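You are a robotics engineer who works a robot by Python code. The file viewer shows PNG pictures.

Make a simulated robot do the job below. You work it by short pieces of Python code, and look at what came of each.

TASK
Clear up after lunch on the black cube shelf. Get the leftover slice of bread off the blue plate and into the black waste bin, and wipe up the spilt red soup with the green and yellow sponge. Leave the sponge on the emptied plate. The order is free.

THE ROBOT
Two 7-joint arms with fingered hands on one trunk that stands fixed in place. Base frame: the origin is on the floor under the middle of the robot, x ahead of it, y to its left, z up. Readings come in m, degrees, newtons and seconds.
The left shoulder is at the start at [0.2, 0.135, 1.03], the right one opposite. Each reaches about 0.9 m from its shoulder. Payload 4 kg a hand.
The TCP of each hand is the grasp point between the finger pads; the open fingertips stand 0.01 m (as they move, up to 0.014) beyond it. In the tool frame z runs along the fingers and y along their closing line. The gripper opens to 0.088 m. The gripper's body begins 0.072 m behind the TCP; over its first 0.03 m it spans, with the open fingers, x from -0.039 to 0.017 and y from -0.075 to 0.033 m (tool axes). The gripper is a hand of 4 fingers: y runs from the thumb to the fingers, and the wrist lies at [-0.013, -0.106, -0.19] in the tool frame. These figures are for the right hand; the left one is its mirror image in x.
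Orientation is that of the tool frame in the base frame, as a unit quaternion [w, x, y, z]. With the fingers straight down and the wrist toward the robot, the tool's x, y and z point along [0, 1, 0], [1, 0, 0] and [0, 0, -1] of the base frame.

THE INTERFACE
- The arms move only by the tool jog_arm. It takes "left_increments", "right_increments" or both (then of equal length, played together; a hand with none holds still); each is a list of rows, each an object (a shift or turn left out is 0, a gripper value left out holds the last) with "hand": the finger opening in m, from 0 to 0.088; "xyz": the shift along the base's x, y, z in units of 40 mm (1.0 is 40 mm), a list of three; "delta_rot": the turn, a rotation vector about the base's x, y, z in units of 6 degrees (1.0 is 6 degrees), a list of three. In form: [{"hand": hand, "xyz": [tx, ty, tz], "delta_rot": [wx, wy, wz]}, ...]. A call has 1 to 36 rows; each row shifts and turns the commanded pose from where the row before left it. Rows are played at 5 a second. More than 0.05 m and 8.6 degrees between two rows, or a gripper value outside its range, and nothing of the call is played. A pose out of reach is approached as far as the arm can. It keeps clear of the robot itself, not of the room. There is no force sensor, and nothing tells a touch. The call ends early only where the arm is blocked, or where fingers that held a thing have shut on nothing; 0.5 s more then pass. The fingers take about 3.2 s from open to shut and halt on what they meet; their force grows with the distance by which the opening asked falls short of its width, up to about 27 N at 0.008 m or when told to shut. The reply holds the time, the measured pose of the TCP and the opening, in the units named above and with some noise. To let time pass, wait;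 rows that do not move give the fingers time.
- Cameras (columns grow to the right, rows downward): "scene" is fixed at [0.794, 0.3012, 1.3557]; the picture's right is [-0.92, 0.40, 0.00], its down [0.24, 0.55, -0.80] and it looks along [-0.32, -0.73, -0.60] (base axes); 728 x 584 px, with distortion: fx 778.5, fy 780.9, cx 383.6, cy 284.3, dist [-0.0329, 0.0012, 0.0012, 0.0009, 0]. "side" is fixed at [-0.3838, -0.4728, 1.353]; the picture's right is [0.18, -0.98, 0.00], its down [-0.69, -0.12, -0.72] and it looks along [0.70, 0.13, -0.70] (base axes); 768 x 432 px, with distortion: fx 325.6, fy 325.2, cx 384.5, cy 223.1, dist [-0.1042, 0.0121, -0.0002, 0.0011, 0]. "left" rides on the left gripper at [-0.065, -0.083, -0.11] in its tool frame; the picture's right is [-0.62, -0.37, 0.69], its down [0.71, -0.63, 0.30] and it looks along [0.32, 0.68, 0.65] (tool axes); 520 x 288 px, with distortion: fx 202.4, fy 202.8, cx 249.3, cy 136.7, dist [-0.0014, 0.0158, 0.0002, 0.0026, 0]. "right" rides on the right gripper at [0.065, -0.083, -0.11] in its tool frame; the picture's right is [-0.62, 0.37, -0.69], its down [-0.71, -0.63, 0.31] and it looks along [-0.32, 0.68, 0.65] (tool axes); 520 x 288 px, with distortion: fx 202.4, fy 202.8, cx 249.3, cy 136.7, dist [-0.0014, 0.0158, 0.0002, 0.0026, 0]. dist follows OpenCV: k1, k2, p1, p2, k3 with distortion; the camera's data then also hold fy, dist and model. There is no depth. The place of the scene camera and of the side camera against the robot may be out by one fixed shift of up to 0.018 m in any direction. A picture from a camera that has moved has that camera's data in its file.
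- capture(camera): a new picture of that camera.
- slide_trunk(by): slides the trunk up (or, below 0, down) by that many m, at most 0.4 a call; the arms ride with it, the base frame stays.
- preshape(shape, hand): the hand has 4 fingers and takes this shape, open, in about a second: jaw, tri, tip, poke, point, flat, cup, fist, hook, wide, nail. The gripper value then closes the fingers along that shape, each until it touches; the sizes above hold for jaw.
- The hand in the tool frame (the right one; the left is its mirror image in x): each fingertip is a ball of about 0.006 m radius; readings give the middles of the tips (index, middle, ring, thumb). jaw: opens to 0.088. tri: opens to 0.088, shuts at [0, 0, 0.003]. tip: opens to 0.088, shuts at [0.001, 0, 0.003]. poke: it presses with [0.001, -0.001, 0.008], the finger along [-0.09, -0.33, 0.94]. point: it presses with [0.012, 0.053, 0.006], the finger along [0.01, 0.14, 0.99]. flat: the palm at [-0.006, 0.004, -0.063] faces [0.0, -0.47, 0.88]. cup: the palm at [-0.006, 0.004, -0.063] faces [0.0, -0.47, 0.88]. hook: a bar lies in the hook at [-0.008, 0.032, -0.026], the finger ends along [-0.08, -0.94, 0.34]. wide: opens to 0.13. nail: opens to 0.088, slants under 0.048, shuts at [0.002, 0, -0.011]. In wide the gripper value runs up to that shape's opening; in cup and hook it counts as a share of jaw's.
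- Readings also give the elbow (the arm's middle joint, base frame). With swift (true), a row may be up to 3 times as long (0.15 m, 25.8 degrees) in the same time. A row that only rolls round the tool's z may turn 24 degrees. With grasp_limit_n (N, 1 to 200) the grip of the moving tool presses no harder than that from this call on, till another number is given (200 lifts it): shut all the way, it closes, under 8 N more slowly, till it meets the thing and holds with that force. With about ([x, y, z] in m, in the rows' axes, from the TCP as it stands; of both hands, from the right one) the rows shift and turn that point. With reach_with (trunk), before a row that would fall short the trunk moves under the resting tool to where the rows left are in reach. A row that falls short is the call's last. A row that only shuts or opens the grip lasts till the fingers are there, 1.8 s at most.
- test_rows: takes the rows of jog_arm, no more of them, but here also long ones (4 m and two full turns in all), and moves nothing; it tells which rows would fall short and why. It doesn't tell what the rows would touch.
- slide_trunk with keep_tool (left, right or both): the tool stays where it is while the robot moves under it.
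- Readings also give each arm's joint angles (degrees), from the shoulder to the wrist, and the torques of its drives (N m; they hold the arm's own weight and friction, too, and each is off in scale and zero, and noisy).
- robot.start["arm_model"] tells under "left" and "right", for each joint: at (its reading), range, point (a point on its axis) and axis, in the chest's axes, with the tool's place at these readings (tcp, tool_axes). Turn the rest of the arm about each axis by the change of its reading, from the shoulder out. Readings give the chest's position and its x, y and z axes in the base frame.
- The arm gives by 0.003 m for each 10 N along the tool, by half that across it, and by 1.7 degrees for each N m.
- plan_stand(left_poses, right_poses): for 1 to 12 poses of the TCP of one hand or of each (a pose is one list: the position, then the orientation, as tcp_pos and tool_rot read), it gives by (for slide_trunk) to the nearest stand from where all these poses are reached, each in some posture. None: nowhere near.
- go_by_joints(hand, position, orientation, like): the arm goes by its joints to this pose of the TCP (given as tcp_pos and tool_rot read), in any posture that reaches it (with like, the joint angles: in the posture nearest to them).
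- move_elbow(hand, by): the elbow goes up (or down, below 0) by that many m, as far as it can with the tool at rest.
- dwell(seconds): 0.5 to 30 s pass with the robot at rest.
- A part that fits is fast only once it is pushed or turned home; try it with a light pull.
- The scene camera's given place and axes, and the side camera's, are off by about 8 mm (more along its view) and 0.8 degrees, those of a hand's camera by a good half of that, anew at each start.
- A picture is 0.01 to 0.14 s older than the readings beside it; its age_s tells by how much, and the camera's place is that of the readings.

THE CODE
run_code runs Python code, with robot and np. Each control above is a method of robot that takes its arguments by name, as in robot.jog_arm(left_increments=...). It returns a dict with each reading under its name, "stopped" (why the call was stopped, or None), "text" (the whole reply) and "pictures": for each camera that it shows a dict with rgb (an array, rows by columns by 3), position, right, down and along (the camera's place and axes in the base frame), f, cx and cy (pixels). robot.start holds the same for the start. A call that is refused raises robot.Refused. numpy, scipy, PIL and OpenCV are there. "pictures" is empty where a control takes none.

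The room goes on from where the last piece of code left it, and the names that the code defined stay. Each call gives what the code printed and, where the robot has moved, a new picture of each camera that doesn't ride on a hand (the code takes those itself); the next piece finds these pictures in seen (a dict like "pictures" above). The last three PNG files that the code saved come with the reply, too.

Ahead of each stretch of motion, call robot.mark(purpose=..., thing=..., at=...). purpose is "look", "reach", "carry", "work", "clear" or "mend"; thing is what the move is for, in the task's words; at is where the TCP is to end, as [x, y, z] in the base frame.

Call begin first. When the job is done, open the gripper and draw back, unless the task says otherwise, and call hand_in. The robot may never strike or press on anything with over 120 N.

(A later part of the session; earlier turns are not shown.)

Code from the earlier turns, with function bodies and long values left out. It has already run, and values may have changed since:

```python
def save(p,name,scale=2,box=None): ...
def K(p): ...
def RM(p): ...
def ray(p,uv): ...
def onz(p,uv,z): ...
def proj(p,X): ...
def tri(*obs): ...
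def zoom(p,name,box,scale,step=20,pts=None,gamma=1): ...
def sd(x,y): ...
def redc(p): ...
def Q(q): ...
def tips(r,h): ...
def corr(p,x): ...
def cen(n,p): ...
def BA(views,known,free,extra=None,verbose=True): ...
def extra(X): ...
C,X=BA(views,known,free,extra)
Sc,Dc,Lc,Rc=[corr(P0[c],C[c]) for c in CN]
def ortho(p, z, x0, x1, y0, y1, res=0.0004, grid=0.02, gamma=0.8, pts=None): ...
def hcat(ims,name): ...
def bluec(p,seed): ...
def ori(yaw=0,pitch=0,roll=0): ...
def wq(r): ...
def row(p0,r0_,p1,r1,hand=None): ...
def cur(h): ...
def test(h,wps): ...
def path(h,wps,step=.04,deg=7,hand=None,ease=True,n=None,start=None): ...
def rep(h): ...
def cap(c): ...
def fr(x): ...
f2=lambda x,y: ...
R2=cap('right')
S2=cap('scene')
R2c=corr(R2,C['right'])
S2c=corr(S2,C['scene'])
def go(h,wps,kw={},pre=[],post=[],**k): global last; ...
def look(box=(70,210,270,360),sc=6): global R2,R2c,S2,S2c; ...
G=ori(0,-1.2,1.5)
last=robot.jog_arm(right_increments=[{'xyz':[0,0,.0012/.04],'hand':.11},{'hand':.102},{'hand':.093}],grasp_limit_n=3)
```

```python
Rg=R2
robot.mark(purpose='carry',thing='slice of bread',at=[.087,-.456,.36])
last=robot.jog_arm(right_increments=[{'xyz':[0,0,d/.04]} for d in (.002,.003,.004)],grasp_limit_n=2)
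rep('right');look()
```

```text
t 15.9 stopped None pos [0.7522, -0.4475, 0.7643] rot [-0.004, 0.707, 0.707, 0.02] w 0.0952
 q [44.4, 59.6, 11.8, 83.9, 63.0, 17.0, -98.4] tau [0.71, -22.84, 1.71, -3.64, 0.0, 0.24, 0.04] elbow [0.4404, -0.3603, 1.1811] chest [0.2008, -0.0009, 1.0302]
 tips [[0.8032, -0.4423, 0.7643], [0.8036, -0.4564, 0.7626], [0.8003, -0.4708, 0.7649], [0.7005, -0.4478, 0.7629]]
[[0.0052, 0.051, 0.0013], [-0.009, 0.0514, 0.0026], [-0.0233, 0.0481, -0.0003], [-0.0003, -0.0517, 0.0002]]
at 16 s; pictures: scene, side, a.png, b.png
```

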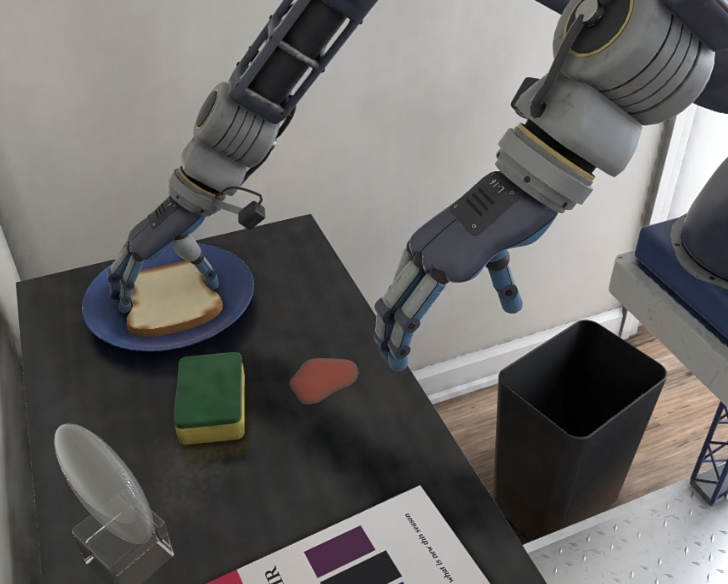

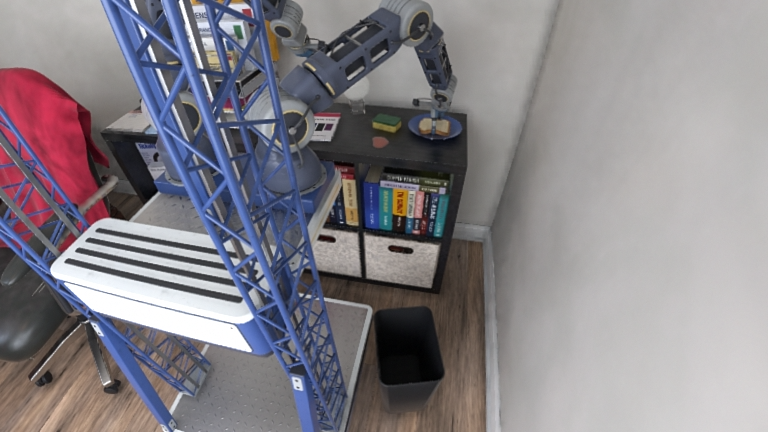

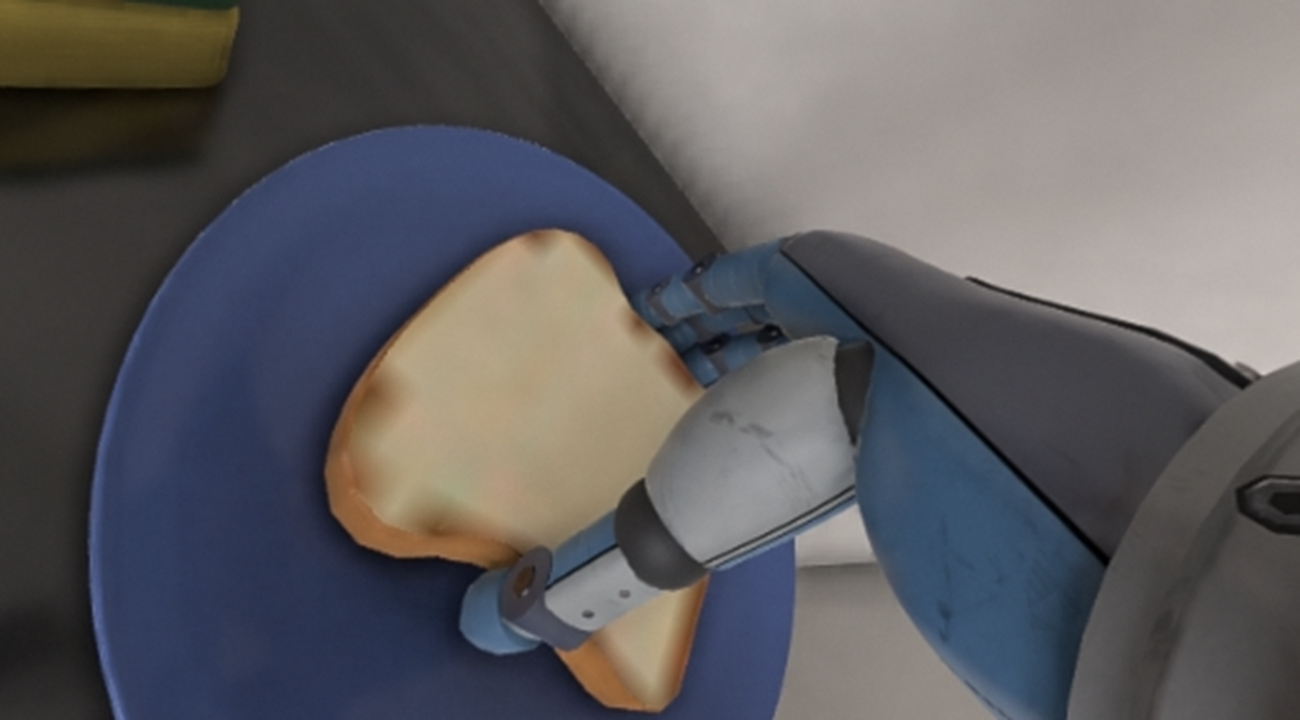

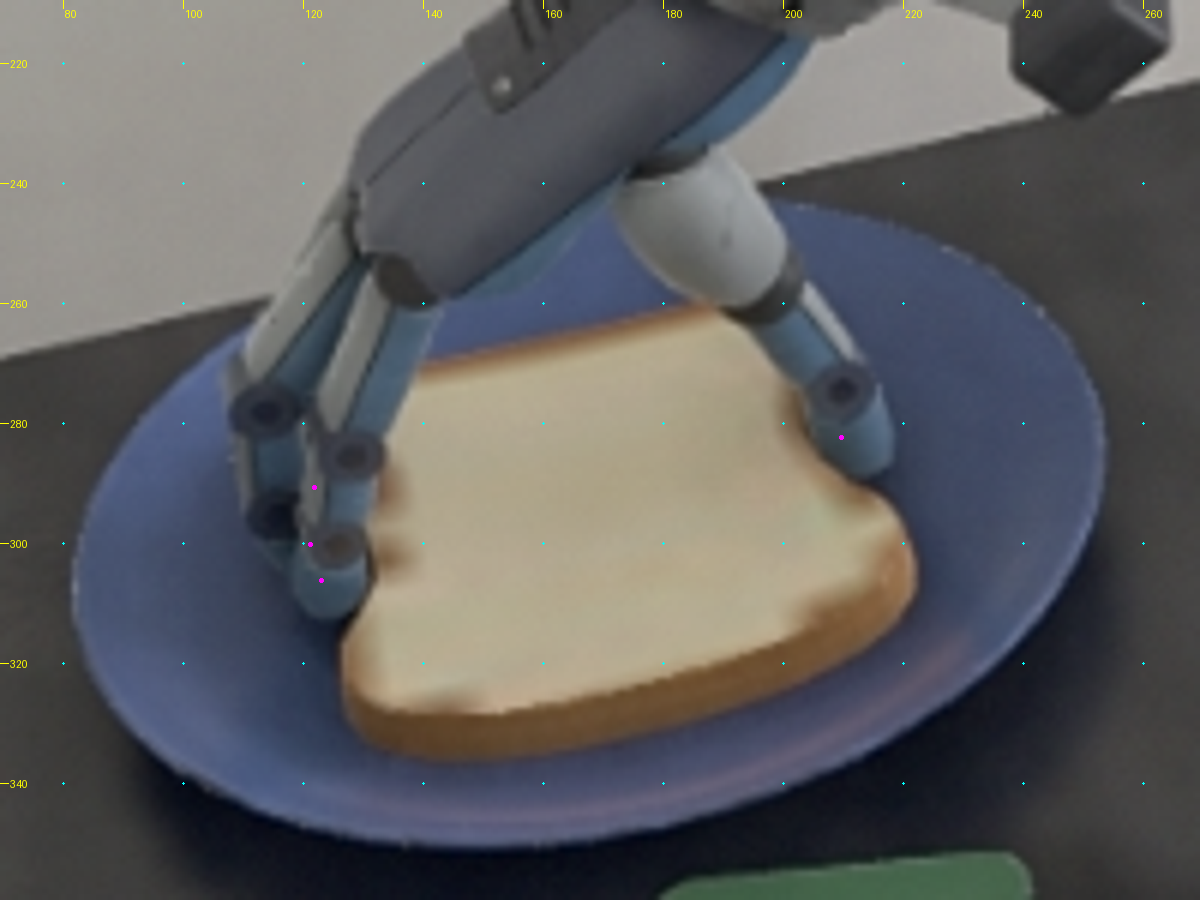

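```python
robot.mark(purpose='mend',thing='slice of bread',at=[.751,-.4475,.760])
last=robot.jog_arm(right_increments=[{'xyz':[-.0005/.04,0,-.004/.04]},{'xyz':[-.0005/.04,0,-.003/.04]},{'xyz':[0,0,.0005/.04],'hand':.087},{'xyz':[0,0,.001/.04],'hand':.081},{'xyz':[0,0,.0008/.04],'hand':.076},{'xyz':[0,0,.0006/.04],'hand':.071}],grasp_limit_n=8)
rep('right');look()
```

```text
t 18.7 stopped None pos [0.751, -0.4484, 0.7615] rot [-0.004, 0.707, 0.707, 0.02] w 0.0725
 q [44.6, 60.0, 12.0, 83.7, 62.9, 16.9, -98.6] tau [0.67, -22.0, 2.38, -3.73, 0.07, 0.07, -0.08] elbow [0.4409, -0.3586, 1.1824] chest [0.2008, -0.0009, 1.0301]
 tips [[0.7875, -0.4423, 0.7572], [0.7922, -0.4567, 0.76], [0.7899, -0.4713, 0.7618], [0.7165, -0.4489, 0.7565]]
[[0.0059, 0.0364, 0.0053], [-0.0084, 0.0412, 0.0021], [-0.0229, 0.0389, -0.0002], [-0.0007, -0.0346, 0.0042]]
at 19 s; pictures: scene, side, a.png, b.png
```

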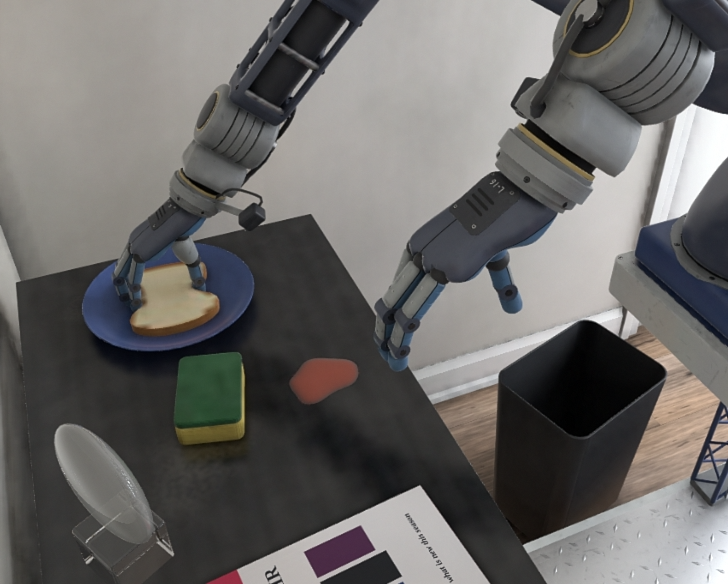

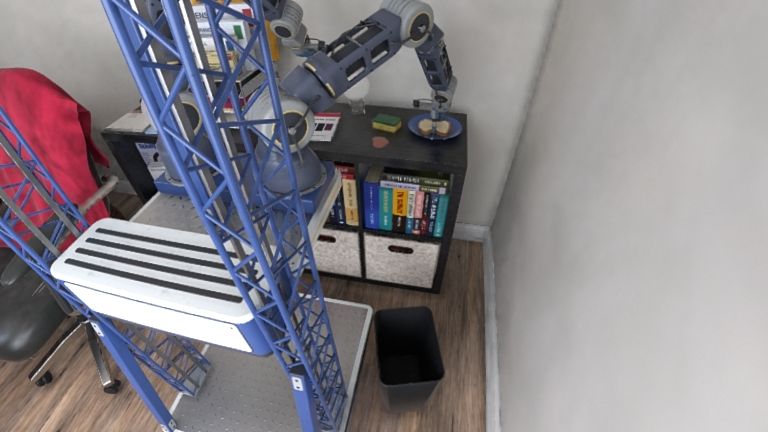

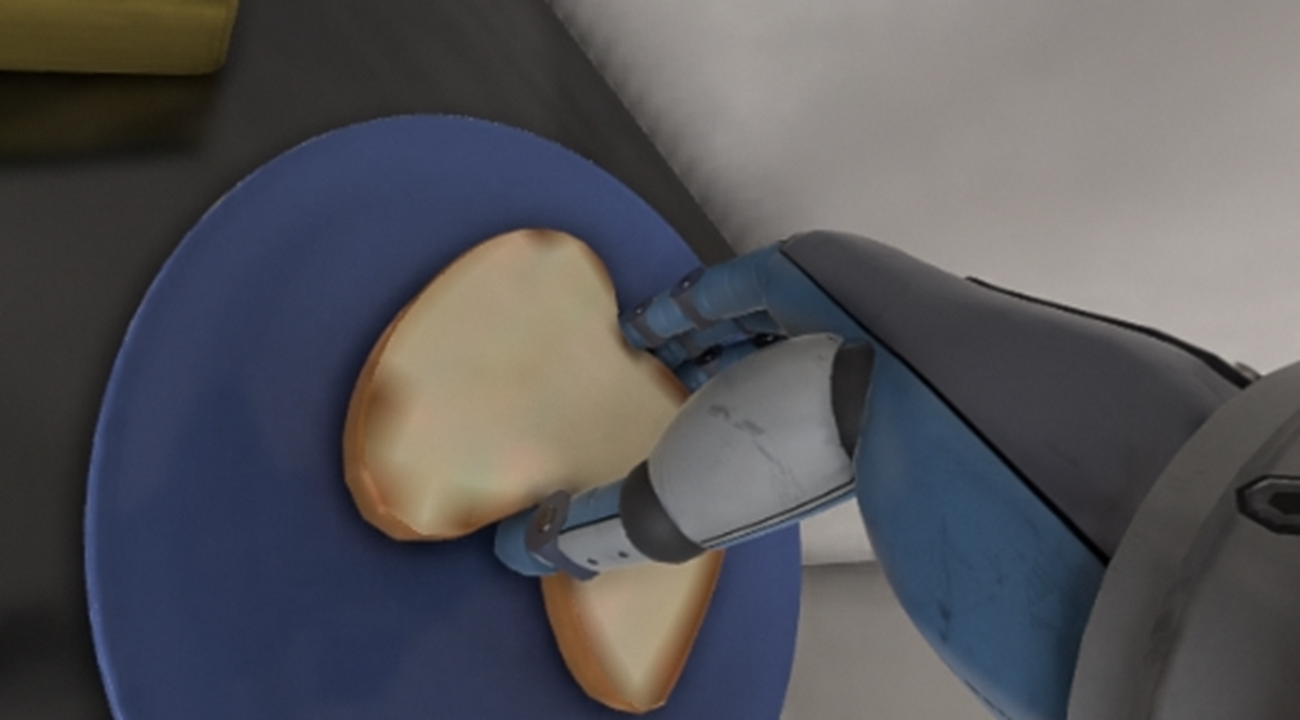

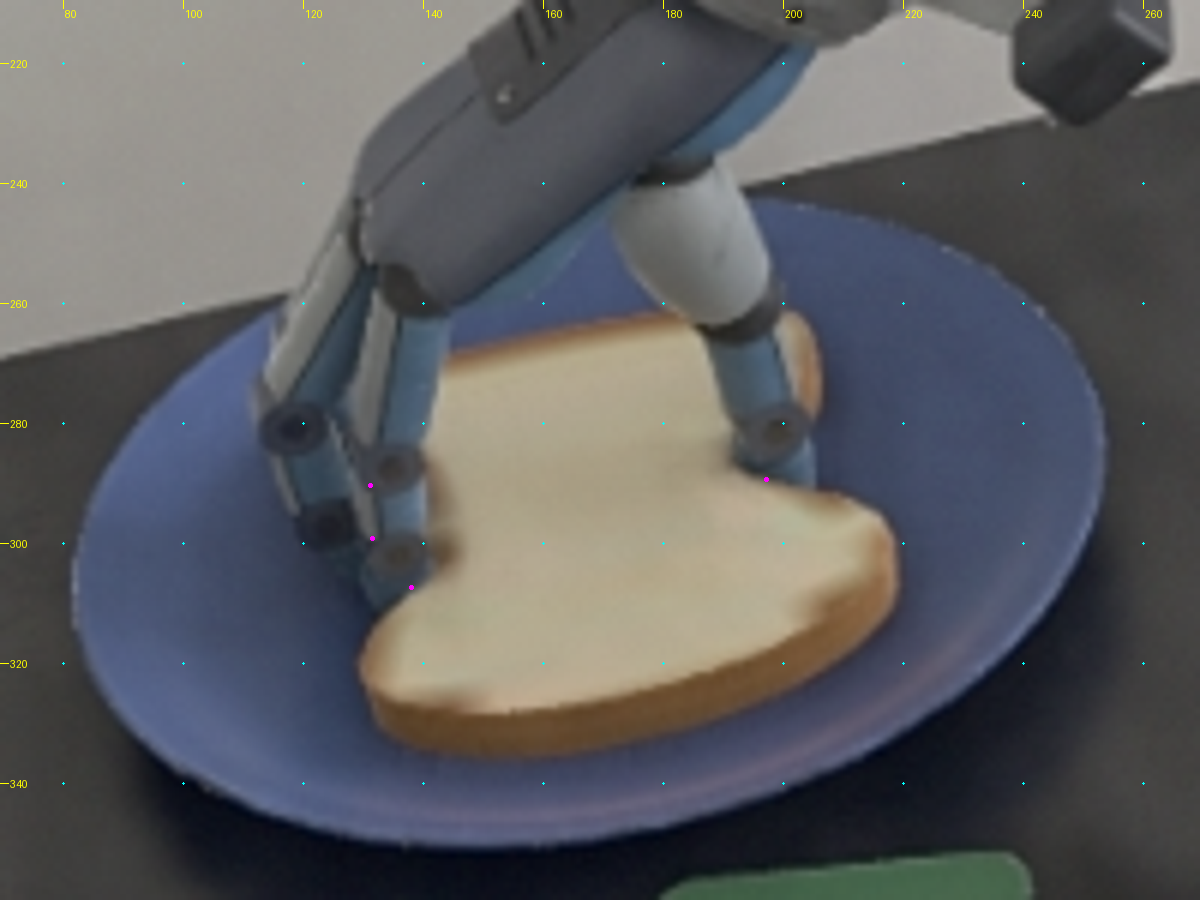

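```python
last=robot.jog_arm(right_increments=[{'xyz':[0,0,-.0004/.04],'delta_rot':[0,.1,0],'hand':.064},{'xyz':[0,0,-.0002/.04],'delta_rot':[0,.1,0],'hand':.057},{'hand':.048}])
rep('right');look()
```

```text
t 19.9 stopped None pos [0.7515, -0.4458, 0.7599] rot [-0.012, 0.707, 0.707, 0.011] w 0.0441
 q [42.4, 59.8, 9.2, 83.0, 61.6, 18.3, -95.3] tau [1.07, -22.75, 1.88, -4.04, 0.12, 0.1, -0.12] elbow [0.4487, -0.3529, 1.182] chest [0.2008, -0.0009, 1.0302]
 tips [[0.7796, -0.4416, 0.7565], [0.7835, -0.4548, 0.7567], [0.7815, -0.4685, 0.7588], [0.7268, -0.4452, 0.7582]]
[[0.0041, 0.0281, 0.0035], [-0.0091, 0.032, 0.0029], [-0.0227, 0.03, 0.0003], [0.0005, -0.0247, 0.0018]]
at 20 s; pictures: scene, side, a.png, b.png
```

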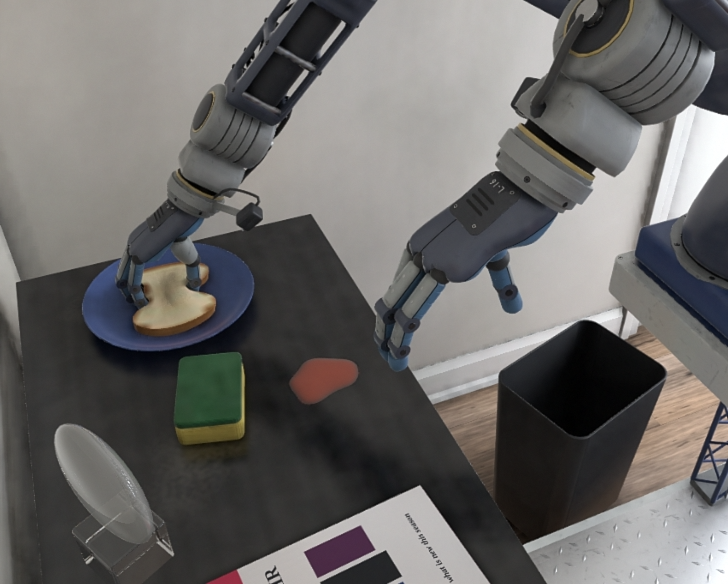

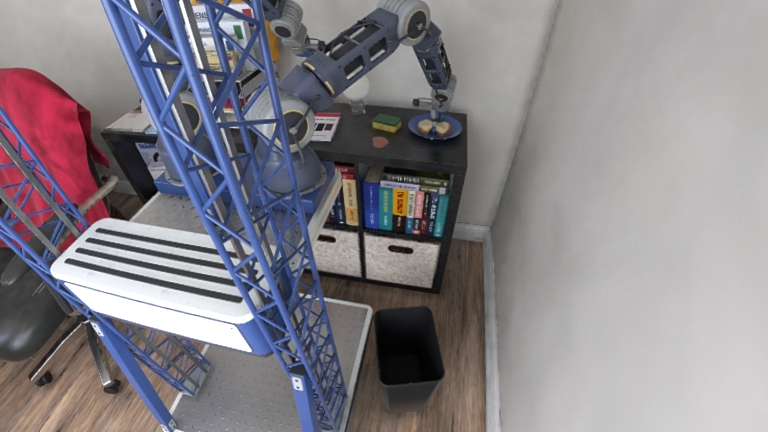

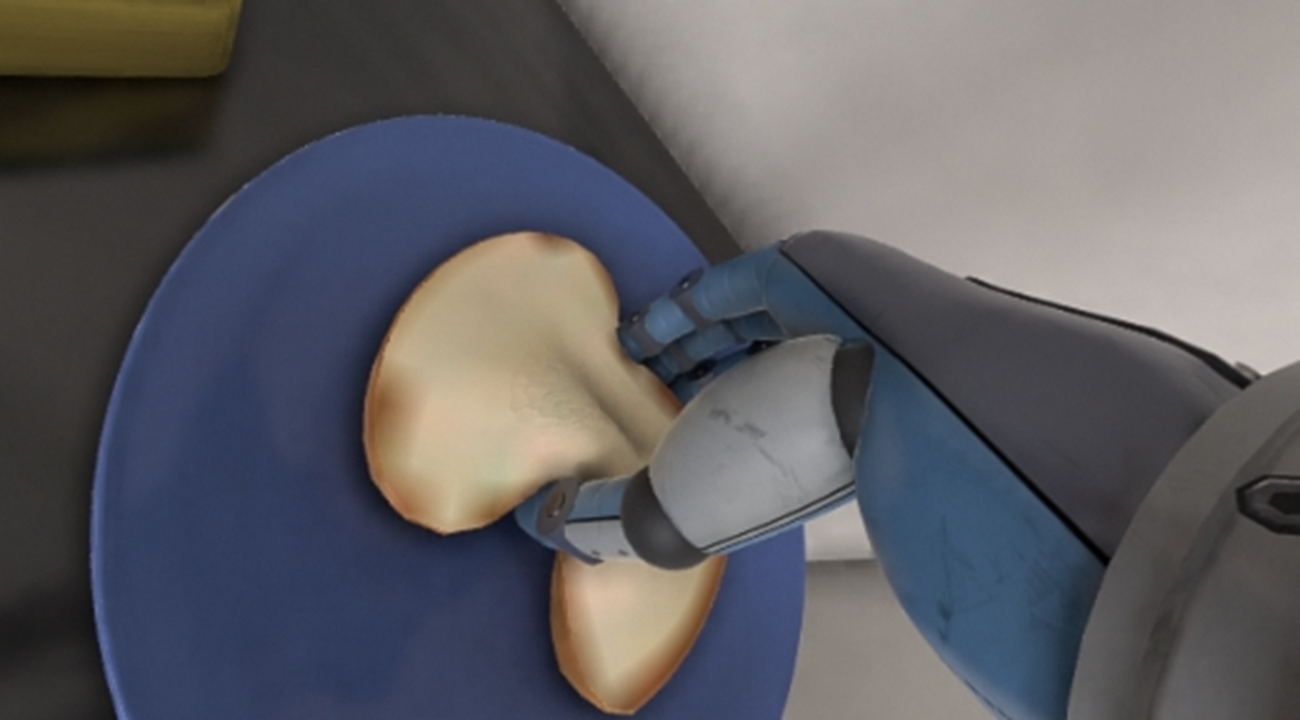

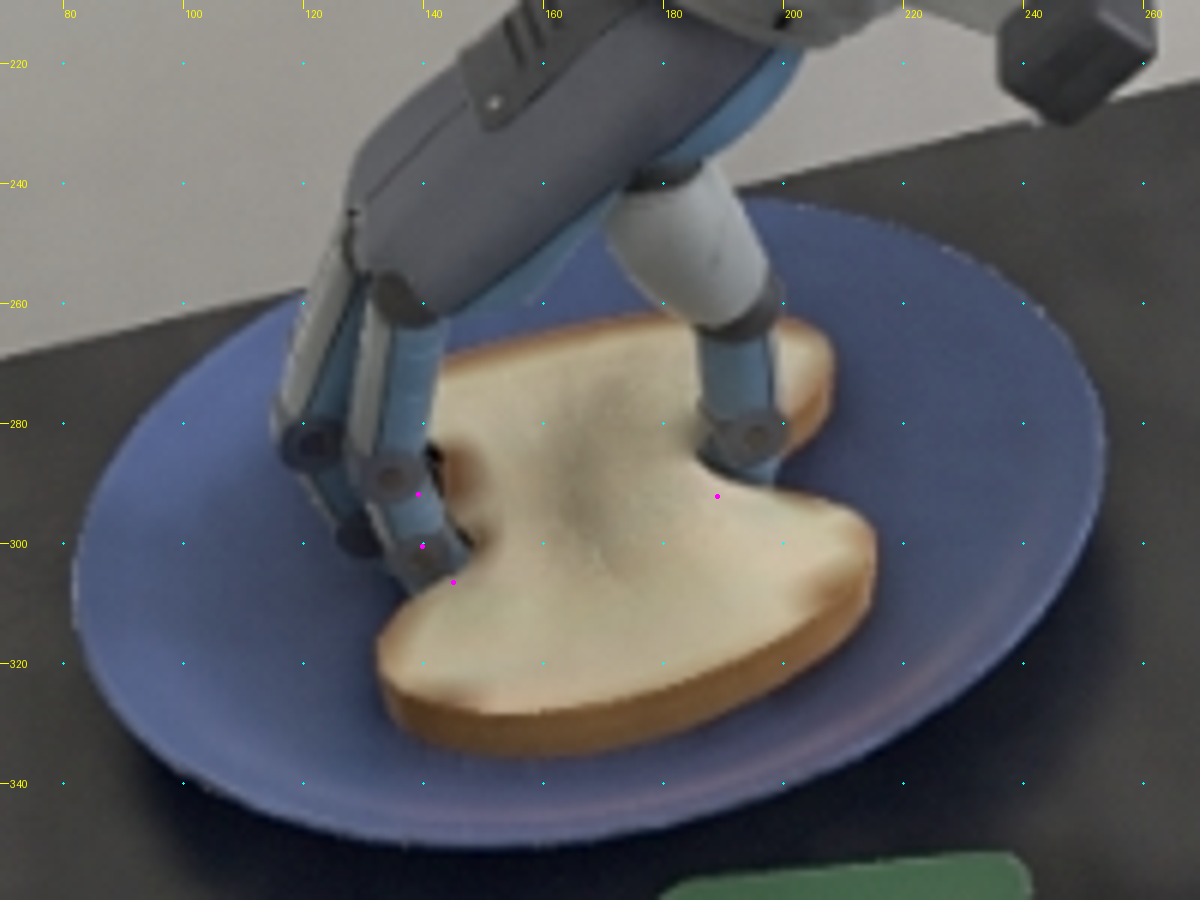

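```python
robot.mark(purpose='carry',thing='slice of bread',at=[.087,-.456,.36])
last=robot.jog_arm(right_increments=[{'xyz':[0,0,d/.04]} for d in (.004,.006,.008,.008,.008)])
rep('right');look((70,190,270,350),6)
```

```text
t 21.4 stopped None pos [0.7514, -0.4462, 0.7953] rot [-0.012, 0.707, 0.707, 0.011] w 0.0455
 q [40.4, 55.6, 5.9, 83.8, 59.3, 21.4, -90.3] tau [0.43, -22.36, 1.01, -5.01, 0.04, 0.17, -0.01] elbow [0.4446, -0.34, 1.2051] chest [0.2008, -0.0009, 1.0302]
 tips [[0.7805, -0.4409, 0.7923], [0.7815, -0.4551, 0.7921], [0.78, -0.4698, 0.7933], [0.7221, -0.4463, 0.7935]]
[[0.0052, 0.0291, 0.0031], [-0.009, 0.0301, 0.0029], [-0.0237, 0.0286, 0.0012], [-0.0002, -0.0293, 0.0018]]
at 21 s; pictures: scene, side, a.png, b.png
```

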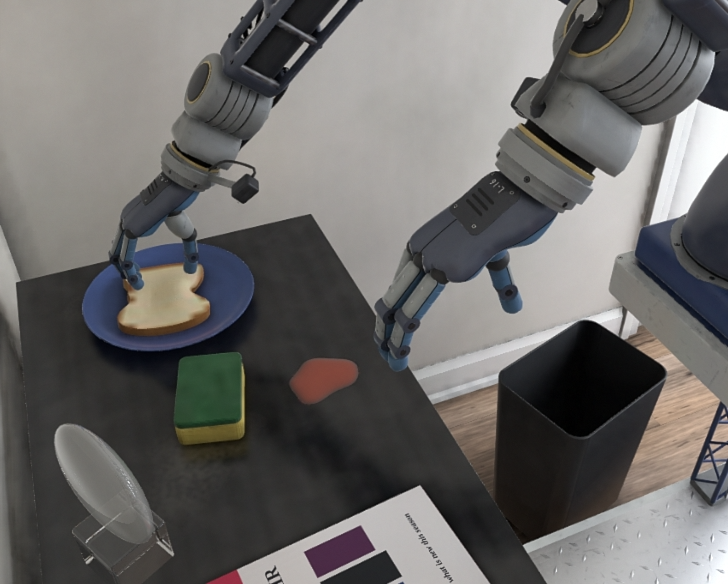

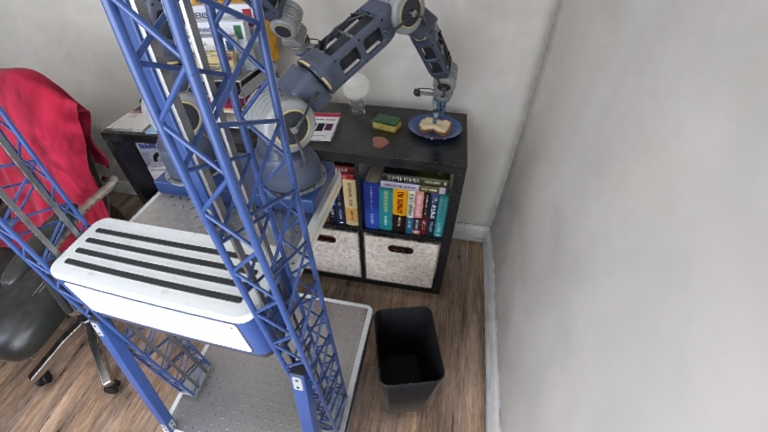

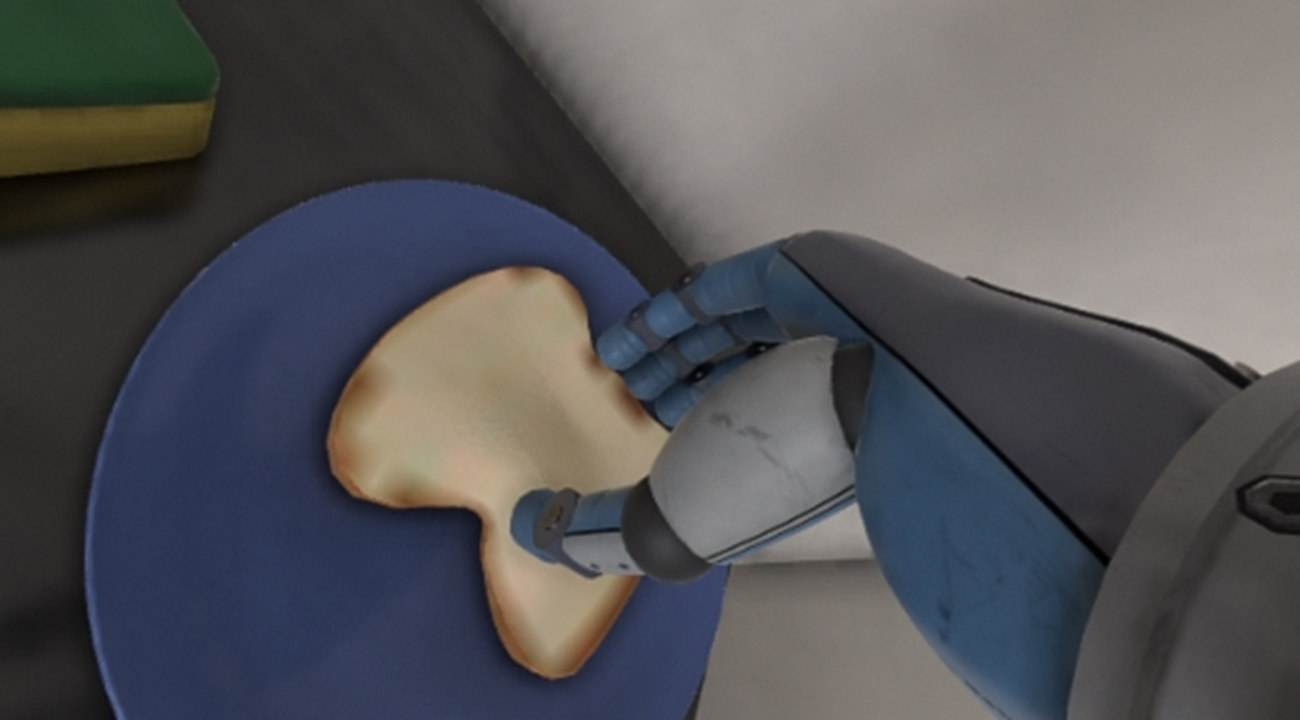

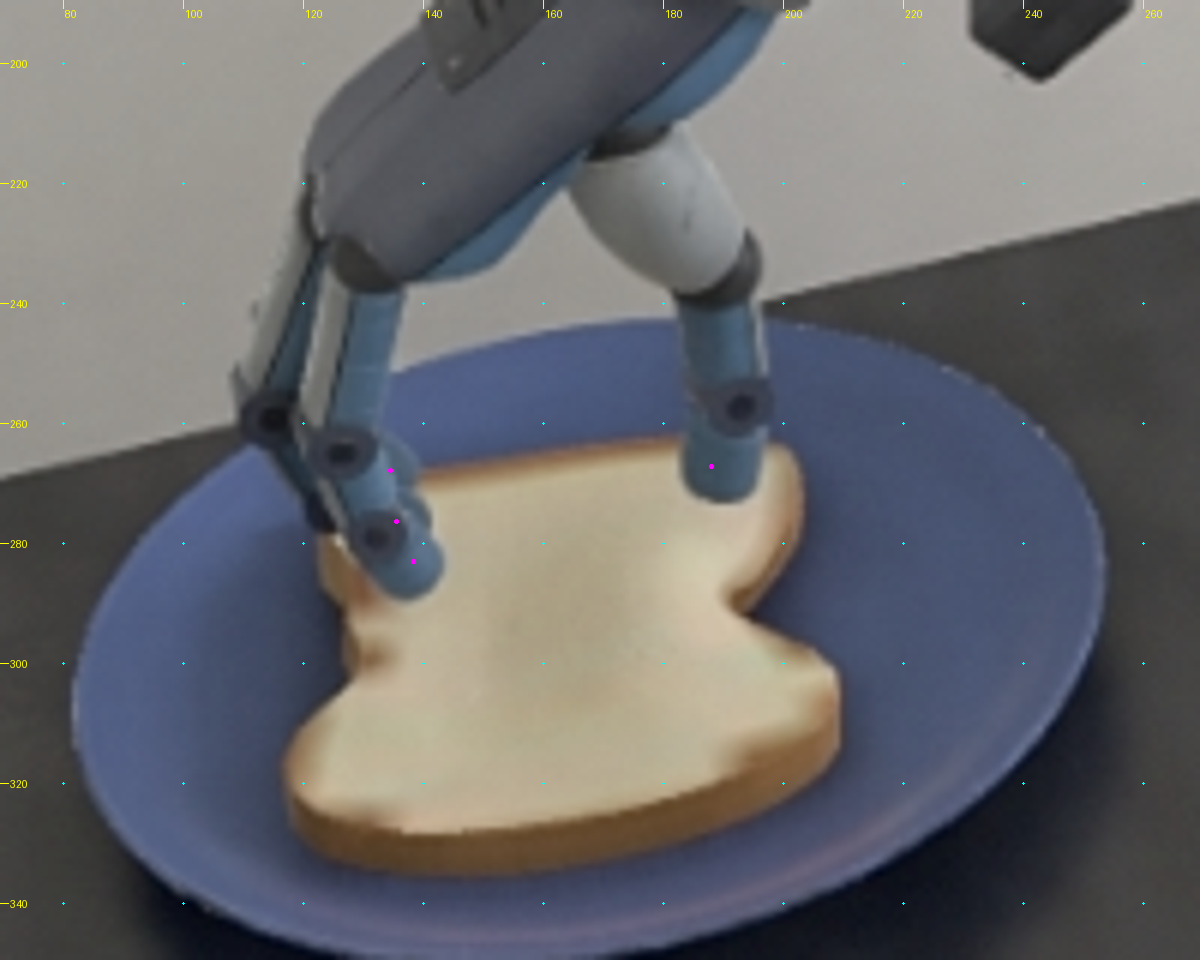

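```python
R3=cap('right');S3=cap('scene');D3=cap('side');R3c=corr(R3,C['right'])
for n,a,b in [('spot1',(131,298.5),(598,365)),('spot2',(128,289),(633,407)),('notch',(191,290.5),(487,512)),('spot near+',(197,315.5),(365,382)),('spot far+',(131,325.5),(518,272)),('corner n-',(201,264.5),(555,672))]:
    print(n,tri((Sc,a),(R3c,f2(*b))))
def avg(c,n=8):
    ps=[cap(c) for i in range(n)];p=dict(ps[0]);p['rgb']=np.mean([q['rgb'] for q in ps],0).astype(np.uint8)
    for k in('position','right','down','along'):p[k]=np.mean([q[k] for q in ps],0)
    return corr(p,C[c])
Sa,Da,Ra=avg('scene'),avg('side'),avg('right')
zoom(Sa,'a.png',(100,245,230,350),9,10)
zoom(Da,'b.png',(400,100,470,150),16,10)
zoom(Ra,'c.png',(115,90,290,285),5,10)
```

```text
spot1 (array([ 0.7928, -0.4495,  0.7673]), array([0.0003, 0.0003]))
spot2 (array([ 0.7933, -0.4729,  0.7643]), array([0.0004, 0.0004]))
notch (array([ 0.7254, -0.4453,  0.7612]), array([0.0015, 0.0015]))
spot near+ (array([ 0.7295, -0.395 ,  0.7638]), array([0.002, 0.002]))
spot far+ (array([ 0.7998, -0.4053,  0.7636]), array([0.0004, 0.0004]))
corner n- (array([ 0.703 , -0.489 ,  0.7623]), array([0.0011, 0.0011]))
at 21 s; pictures: a.png, b.png, c.png
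```

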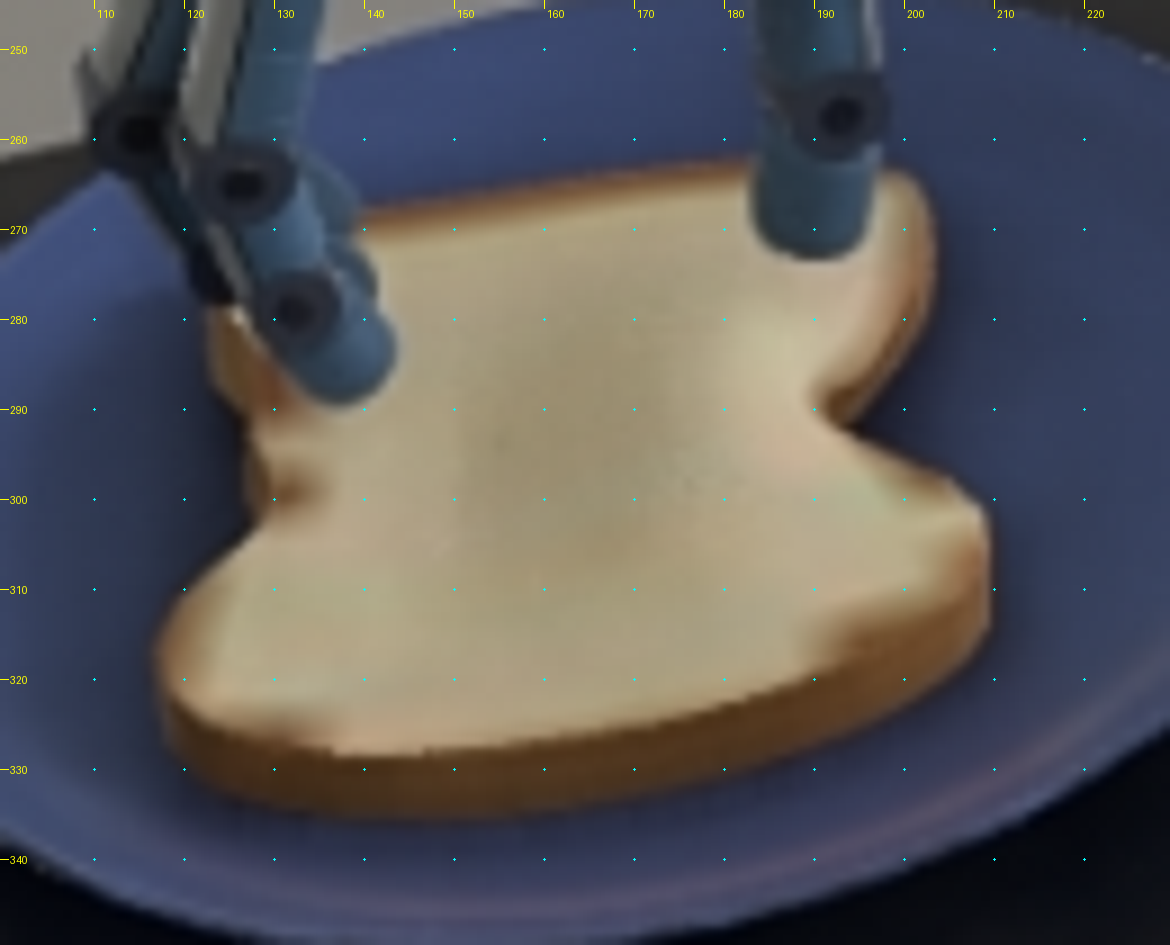

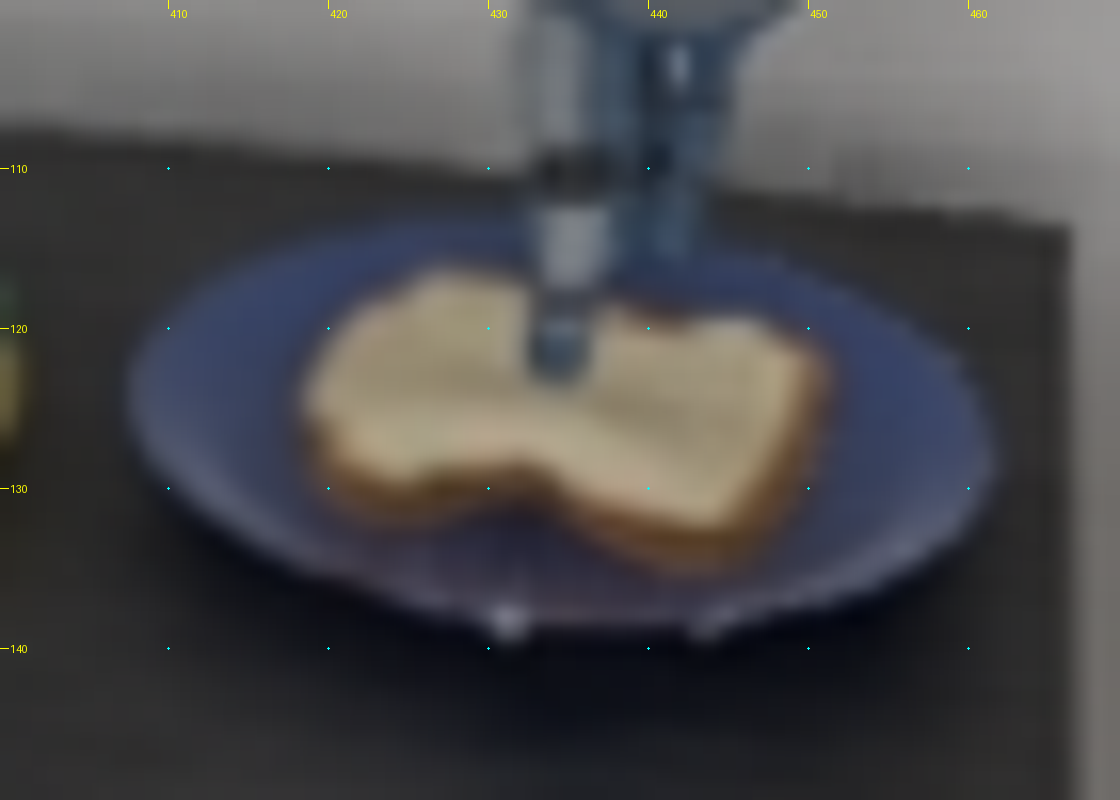

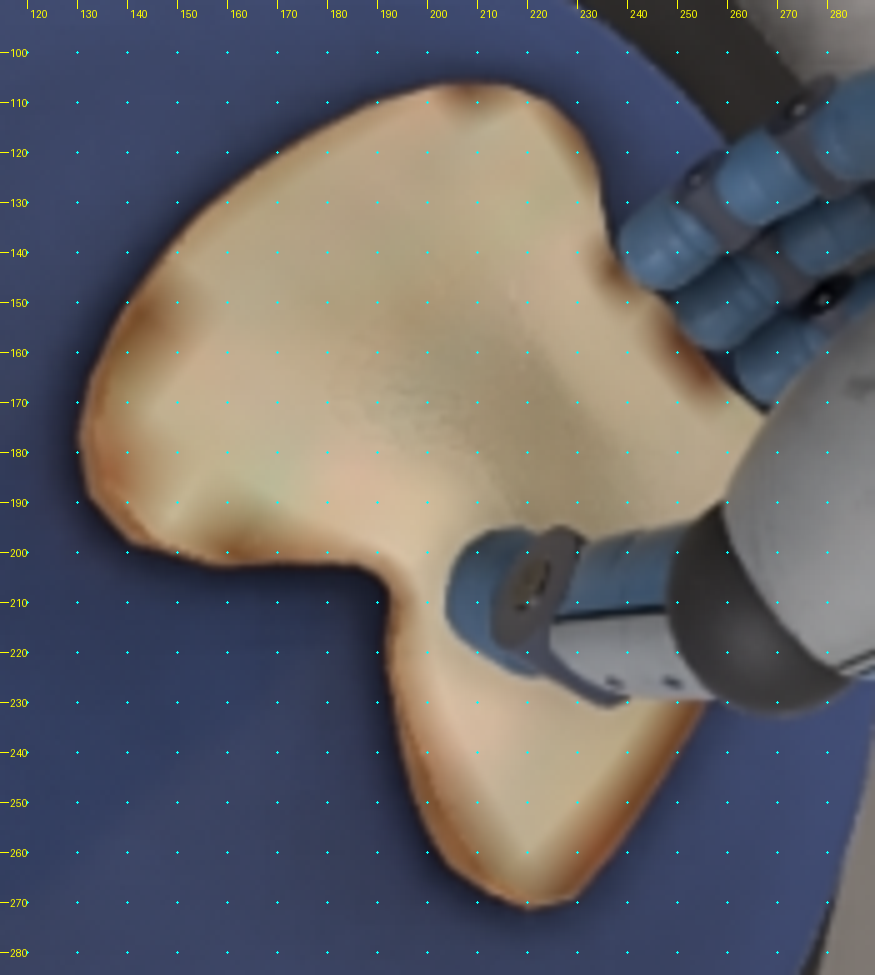

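```python
hcat([ortho(p,.764,.63,.87,-.57,-.33) for p in (Sa,Ra)],'a.png')
def tcp_for(pt,rot,toolpt): return np.array(pt)-rot.apply(toolpt)
MID=[-.009,.049,.003]
Gd=ori(0,15,2)
a=tcp_for((.812,-.460,.7605),Gd,MID);b=tcp_for((.715,-.460,.758),Gd,MID);print(a,b)
for p in (a,b): print(p+Gd.apply([[.005,.048,.002],MID,[-.023,.049,0],[0,-.049,.001]]))
for pit in(-45,-55,-65):
    test('right',[(a,Gd),(b,Gd),(b+[0,0,.05],Gd),((.60,-.477,.80),ori(0,pit)),((.637,-.477,.778),ori(0,pit)),((.62,-.477,.88),ori(0,-30)),((.42,-.5,.86),ori(-30)),((.15,-.5,.7),ori(-74)),((.087,-.456,.55),ori(-74)),((.087,-.456,.40),ori(-74))])
```

```text
[ 0.7655 -0.4511  0.7764] [ 0.6685 -0.4511  0.7739]
[[ 0.8114 -0.446   0.7622]
 [ 0.812  -0.46    0.7605]
 [ 0.8126 -0.4741  0.7629]
 [ 0.7179 -0.4511  0.7881]]
[[ 0.7144 -0.446   0.7597]
 [ 0.715  -0.46    0.758 ]
 [ 0.7156 -0.4741  0.7604]
 [ 0.6209 -0.4511  0.7856]]
every row is in reach
right fingertips at the last pose, as now bent (base frame): [[0.1, -0.484, 0.396], [0.086, -0.488, 0.396], [0.073, -0.491, 0.398], [0.078, -0.428, 0.397]]
every row is in reach
right fingertips at the last pose, as now bent (base frame): [[0.1, -0.484, 0.396], [0.086, -0.488, 0.396], [0.073, -0.491, 0.398], [0.078, -0.428, 0.397]]
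every row is in reach
right fingertips at the last pose, as now bent (base frame): [[0.1, -0.484, 0.396], [0.086, -0.488, 0.396], [0.073, -0.491, 0.398], [0.078, -0.428, 0.397]]
at 21 s; pictures: scene, side, a.png
```

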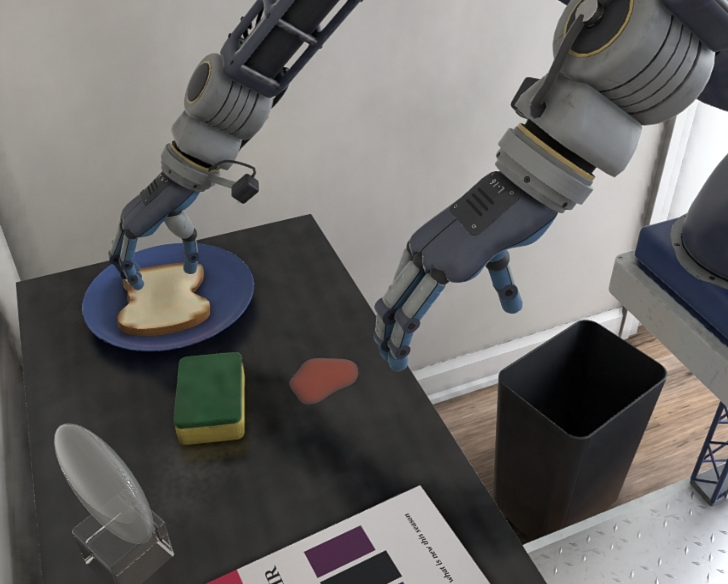

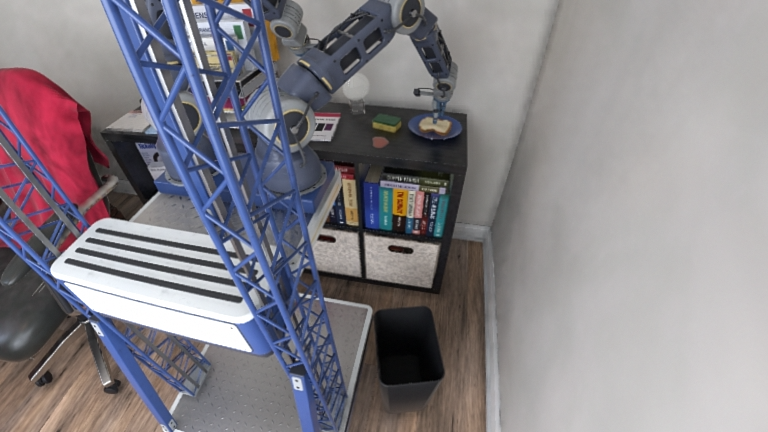

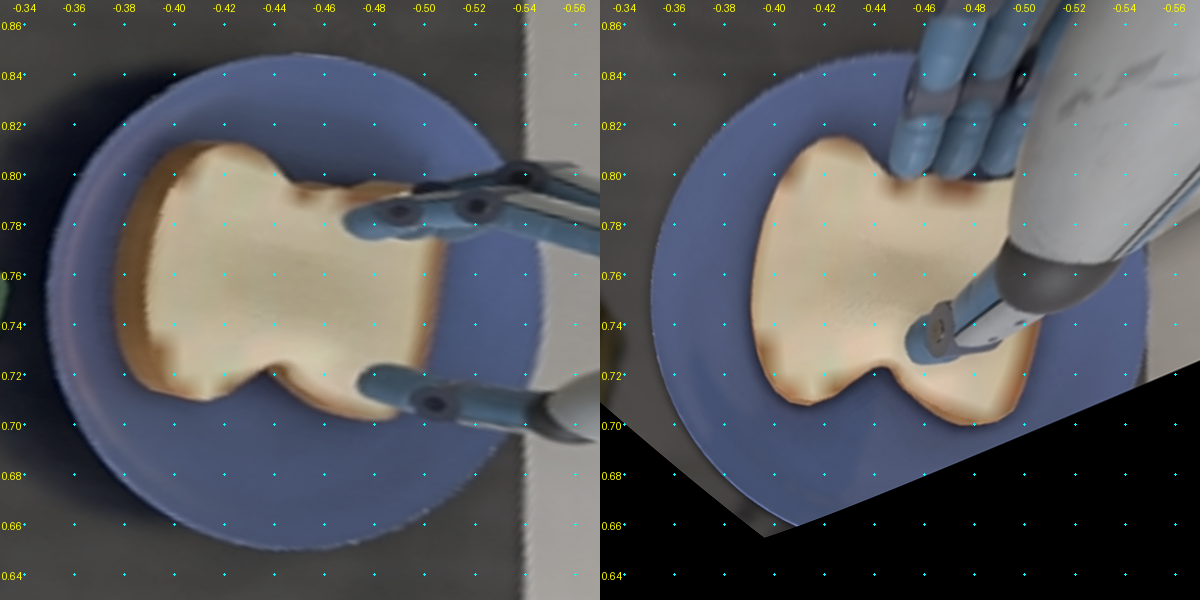

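```python
MID=[-.009,.05,.003];Gd=ori(0,20,2)
a=tcp_for((.814,-.458,.7615),Gd,MID)
a2=tcp_for((.800,-.458,.7585),Gd,MID);a3=tcp_for((.765,-.458,.758),Gd,MID)
robot.mark(purpose='mend',thing='slice of bread',at=tcp_for((.715,-.458,.758),Gd,MID).tolist())
last=robot.preshape(shape='jaw',hand='right')
go('right',[(a+[0,0,.016],Gd),(a,Gd),(a2,Gd),(a3,Gd)],step=.01)
look((70,190,310,360),5)
```

```text
t 25.1 stopped None pos [0.7201, -0.4501, 0.7783] rot [-0.132, 0.698, 0.695, -0.11] w 0.0855
 q [24.2, 60.3, -18.5, 74.3, 43.2, 40.1, -63.1] tau [0.72, -22.95, -2.64, -4.18, -0.01, 0.09, 0.02] elbow [0.4969, -0.2817, 1.1819] chest [0.2009, -0.0008, 1.0297]
 tips [[0.7664, -0.4443, 0.7594], [0.7663, -0.4583, 0.7583], [0.7669, -0.4727, 0.7611], [0.6732, -0.45, 0.7941]]
[[0.0057, 0.05, 0.0023], [-0.0084, 0.0502, 0.003], [-0.0227, 0.0498, -0.0003], [0.0001, -0.0495, 0.001]]
at 25 s; pictures: scene, side, a.png, b.png
```

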